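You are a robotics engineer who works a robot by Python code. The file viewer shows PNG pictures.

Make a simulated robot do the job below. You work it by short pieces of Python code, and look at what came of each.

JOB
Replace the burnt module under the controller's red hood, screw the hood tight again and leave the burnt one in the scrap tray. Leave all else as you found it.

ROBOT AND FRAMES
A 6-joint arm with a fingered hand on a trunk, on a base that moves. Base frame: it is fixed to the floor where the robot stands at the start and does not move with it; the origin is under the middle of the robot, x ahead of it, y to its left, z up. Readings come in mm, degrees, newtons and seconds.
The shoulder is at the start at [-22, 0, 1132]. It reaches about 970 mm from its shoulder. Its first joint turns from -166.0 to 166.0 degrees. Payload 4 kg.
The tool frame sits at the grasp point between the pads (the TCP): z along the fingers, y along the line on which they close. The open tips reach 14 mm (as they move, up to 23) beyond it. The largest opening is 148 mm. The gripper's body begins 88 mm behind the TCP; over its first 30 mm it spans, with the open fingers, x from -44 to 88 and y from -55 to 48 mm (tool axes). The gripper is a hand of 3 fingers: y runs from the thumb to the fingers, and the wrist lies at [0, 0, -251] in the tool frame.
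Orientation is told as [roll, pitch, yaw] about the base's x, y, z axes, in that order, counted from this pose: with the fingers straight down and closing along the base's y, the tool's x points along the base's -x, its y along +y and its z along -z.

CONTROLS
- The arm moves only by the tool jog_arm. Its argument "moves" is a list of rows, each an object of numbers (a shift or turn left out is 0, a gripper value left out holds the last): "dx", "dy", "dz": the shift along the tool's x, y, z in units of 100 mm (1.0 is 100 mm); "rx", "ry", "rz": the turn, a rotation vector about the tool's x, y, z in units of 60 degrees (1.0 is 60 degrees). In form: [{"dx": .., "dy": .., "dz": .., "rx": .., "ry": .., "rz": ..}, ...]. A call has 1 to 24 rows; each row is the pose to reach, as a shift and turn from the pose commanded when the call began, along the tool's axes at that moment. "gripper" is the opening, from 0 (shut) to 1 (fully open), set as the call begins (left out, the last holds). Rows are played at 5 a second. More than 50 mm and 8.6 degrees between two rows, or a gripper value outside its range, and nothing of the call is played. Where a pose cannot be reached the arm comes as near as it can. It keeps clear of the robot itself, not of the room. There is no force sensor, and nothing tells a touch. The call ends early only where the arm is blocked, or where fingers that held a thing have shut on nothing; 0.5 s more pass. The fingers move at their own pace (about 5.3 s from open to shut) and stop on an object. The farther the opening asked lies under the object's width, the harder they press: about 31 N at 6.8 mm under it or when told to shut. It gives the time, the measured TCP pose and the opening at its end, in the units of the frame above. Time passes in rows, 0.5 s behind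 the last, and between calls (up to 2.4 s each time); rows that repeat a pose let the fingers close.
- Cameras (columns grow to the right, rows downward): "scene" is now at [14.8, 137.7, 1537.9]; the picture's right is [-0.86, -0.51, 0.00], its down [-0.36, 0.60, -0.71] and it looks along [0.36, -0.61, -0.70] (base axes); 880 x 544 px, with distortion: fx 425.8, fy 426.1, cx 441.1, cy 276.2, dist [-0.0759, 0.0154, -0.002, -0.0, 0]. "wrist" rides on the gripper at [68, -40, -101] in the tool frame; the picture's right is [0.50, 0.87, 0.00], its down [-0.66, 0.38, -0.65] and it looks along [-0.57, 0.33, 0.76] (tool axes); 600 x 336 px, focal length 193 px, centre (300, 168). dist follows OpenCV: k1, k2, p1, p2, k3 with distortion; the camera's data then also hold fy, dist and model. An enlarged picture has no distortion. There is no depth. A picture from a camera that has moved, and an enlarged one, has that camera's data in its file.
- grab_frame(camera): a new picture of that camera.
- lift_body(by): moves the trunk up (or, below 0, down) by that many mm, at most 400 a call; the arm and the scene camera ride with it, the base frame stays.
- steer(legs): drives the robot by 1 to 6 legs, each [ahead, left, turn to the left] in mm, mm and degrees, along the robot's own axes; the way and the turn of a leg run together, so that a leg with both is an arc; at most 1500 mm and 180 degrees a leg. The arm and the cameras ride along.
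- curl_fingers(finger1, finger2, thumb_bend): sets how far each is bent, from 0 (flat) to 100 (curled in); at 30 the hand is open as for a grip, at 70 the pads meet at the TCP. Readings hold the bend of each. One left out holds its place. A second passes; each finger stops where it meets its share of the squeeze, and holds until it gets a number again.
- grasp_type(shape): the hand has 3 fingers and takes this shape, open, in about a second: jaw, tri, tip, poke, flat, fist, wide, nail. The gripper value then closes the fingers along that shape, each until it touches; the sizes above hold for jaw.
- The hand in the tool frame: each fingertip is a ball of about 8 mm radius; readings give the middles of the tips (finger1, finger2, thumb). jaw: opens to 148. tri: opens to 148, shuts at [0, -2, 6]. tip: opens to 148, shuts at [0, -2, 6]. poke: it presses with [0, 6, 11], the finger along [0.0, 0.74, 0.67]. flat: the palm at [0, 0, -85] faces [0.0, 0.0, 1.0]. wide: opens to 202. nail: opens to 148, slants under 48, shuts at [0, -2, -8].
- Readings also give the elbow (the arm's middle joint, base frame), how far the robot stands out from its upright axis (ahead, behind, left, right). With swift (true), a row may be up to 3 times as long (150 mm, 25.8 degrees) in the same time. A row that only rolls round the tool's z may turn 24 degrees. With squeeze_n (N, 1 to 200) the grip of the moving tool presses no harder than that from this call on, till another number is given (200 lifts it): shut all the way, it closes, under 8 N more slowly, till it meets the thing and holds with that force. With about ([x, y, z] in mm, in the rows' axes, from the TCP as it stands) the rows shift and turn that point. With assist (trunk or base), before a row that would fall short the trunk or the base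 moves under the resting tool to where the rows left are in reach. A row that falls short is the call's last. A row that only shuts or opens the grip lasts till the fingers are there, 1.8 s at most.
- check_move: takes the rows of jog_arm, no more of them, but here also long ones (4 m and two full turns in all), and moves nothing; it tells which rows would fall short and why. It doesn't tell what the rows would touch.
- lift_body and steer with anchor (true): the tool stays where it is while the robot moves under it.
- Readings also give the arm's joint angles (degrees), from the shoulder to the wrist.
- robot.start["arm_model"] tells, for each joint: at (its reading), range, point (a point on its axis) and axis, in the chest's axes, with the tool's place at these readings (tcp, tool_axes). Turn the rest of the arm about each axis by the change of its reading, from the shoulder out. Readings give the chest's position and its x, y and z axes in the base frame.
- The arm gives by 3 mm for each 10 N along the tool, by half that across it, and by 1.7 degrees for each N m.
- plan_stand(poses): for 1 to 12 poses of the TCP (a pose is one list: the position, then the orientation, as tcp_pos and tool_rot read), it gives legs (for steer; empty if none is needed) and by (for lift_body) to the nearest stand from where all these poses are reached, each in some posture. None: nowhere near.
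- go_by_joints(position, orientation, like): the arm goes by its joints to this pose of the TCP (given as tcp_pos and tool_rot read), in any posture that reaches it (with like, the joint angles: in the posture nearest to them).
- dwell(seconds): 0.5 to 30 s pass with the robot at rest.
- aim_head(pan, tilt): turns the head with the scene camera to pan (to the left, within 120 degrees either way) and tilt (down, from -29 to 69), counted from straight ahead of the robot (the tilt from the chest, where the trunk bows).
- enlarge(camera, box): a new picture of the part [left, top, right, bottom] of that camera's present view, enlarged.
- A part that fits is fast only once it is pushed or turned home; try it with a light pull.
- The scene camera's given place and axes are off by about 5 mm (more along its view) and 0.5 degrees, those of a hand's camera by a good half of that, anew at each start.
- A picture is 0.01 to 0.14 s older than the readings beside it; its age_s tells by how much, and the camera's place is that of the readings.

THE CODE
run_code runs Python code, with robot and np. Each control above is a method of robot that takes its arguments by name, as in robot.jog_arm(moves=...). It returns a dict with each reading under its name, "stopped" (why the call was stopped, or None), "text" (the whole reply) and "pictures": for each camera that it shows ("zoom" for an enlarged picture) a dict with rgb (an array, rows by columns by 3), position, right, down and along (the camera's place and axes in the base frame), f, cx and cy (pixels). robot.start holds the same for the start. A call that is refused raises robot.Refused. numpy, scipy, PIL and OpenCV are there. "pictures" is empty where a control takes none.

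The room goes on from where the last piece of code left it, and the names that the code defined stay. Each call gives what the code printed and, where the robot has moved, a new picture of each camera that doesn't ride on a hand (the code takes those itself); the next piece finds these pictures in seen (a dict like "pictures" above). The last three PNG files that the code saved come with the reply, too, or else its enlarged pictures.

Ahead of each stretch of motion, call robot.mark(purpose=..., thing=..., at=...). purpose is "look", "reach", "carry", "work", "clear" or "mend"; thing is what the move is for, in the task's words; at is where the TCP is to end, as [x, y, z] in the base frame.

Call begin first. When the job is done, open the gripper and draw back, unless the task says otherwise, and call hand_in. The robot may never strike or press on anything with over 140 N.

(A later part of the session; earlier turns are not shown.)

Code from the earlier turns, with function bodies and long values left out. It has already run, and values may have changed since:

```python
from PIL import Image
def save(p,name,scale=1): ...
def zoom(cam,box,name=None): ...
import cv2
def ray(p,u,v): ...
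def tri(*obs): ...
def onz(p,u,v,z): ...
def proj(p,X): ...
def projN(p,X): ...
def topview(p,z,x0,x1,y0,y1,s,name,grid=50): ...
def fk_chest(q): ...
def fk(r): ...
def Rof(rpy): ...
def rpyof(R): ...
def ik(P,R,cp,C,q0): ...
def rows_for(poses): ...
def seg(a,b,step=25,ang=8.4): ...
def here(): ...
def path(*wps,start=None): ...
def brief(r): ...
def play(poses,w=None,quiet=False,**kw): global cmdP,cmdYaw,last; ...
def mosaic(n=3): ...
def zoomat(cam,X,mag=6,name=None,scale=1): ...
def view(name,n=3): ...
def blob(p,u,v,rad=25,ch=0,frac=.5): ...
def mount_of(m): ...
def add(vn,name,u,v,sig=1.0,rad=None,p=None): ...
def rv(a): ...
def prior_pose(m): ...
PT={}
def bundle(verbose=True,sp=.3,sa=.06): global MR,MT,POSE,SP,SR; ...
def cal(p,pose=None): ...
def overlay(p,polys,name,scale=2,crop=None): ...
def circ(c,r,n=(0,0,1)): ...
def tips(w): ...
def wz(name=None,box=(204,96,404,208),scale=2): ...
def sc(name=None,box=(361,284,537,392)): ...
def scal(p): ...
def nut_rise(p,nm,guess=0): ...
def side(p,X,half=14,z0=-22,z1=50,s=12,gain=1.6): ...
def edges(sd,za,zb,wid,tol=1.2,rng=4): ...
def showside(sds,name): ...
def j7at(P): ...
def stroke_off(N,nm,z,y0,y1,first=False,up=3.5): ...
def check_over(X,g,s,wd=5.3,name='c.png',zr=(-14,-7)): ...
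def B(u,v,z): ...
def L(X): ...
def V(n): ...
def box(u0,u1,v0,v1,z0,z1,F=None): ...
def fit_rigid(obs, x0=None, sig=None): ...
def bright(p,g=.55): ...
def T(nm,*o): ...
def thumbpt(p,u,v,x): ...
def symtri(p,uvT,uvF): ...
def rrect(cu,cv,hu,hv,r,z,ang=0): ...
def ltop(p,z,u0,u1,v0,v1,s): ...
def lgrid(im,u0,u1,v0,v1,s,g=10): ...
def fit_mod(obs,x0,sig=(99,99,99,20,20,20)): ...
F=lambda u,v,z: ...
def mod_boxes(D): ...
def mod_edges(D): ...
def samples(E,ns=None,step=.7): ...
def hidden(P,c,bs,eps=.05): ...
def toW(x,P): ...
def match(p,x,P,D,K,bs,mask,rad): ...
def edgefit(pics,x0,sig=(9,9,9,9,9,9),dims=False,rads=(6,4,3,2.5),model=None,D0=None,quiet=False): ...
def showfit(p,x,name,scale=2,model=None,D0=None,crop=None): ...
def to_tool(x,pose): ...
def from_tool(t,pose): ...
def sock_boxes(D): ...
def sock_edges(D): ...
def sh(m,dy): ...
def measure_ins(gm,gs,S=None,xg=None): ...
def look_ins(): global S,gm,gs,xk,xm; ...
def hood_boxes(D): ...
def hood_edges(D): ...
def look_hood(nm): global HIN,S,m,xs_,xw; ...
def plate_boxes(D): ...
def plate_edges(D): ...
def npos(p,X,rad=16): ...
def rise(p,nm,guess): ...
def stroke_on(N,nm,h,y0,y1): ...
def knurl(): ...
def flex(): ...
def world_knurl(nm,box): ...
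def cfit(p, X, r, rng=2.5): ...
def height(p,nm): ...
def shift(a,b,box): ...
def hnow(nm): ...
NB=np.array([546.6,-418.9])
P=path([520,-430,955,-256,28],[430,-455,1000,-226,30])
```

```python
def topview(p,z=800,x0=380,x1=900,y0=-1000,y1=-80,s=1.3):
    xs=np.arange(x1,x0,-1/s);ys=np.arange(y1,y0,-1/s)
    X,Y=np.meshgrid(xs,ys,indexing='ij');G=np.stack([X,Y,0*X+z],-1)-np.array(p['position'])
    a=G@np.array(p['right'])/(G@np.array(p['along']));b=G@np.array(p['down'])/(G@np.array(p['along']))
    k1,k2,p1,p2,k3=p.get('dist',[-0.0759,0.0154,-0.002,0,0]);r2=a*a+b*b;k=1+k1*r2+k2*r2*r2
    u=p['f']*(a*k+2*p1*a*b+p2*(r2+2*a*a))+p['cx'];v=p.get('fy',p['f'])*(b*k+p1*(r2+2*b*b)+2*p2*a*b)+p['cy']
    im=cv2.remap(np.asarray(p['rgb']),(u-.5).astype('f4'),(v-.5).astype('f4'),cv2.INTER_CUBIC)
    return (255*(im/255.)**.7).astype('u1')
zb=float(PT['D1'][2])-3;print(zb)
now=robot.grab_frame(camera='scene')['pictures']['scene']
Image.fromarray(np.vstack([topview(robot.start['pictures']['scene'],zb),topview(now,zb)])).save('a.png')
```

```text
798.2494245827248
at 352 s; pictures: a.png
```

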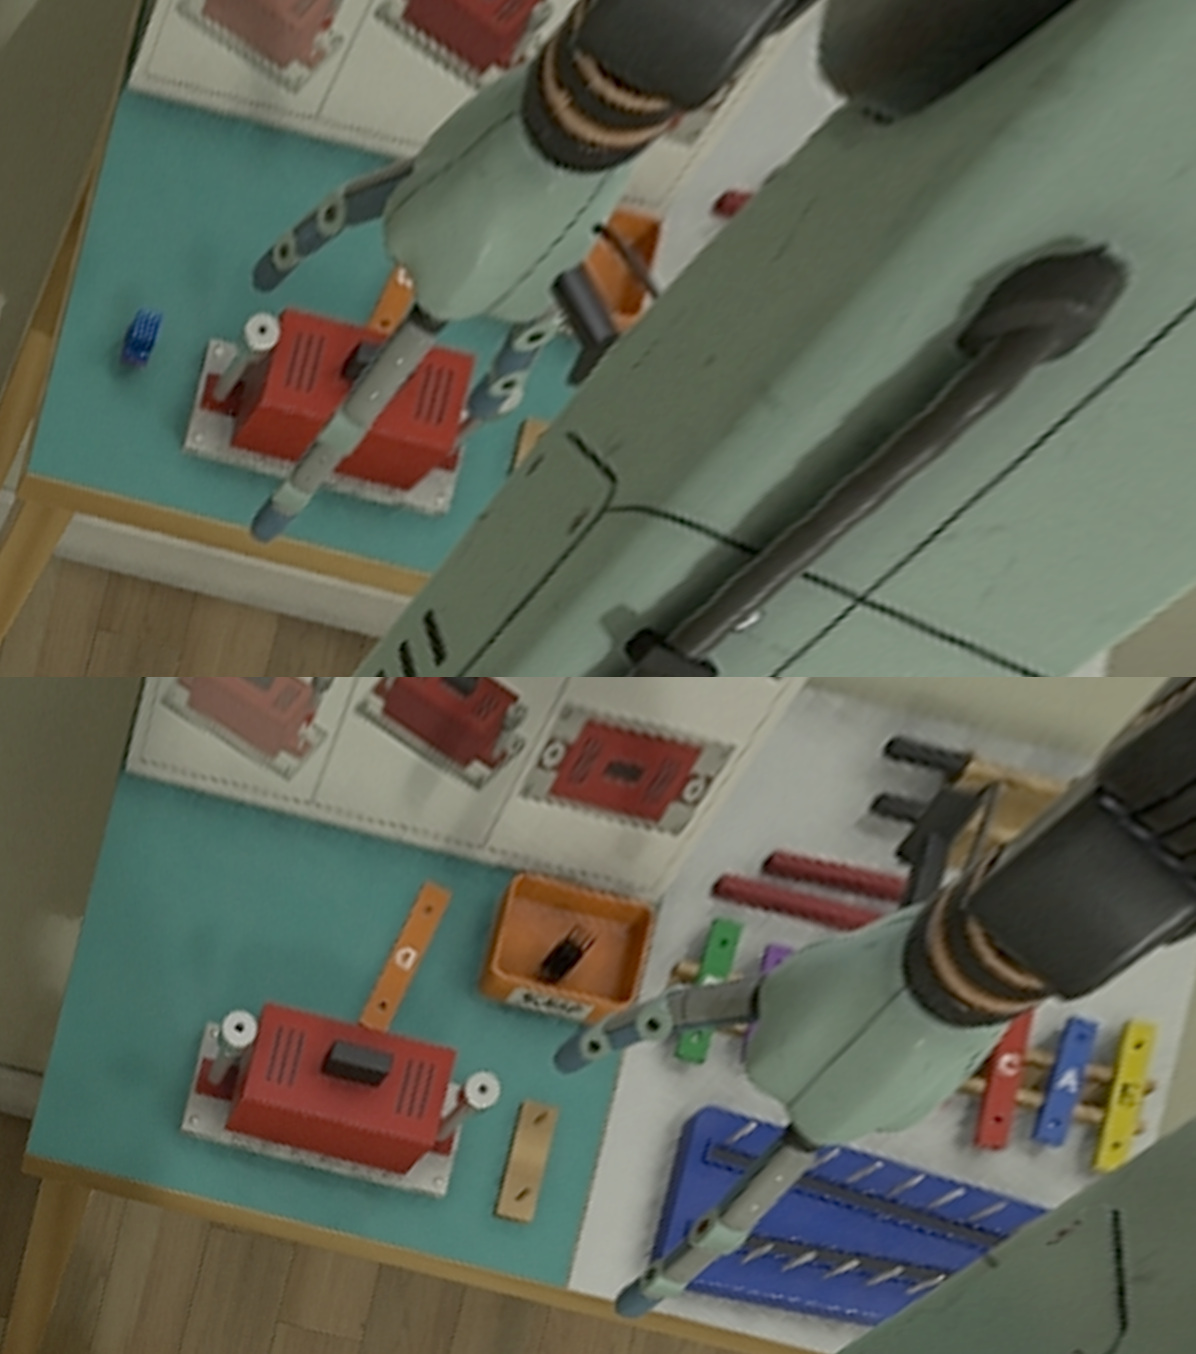

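Request:
hand_in()

```text
Handed in.
```

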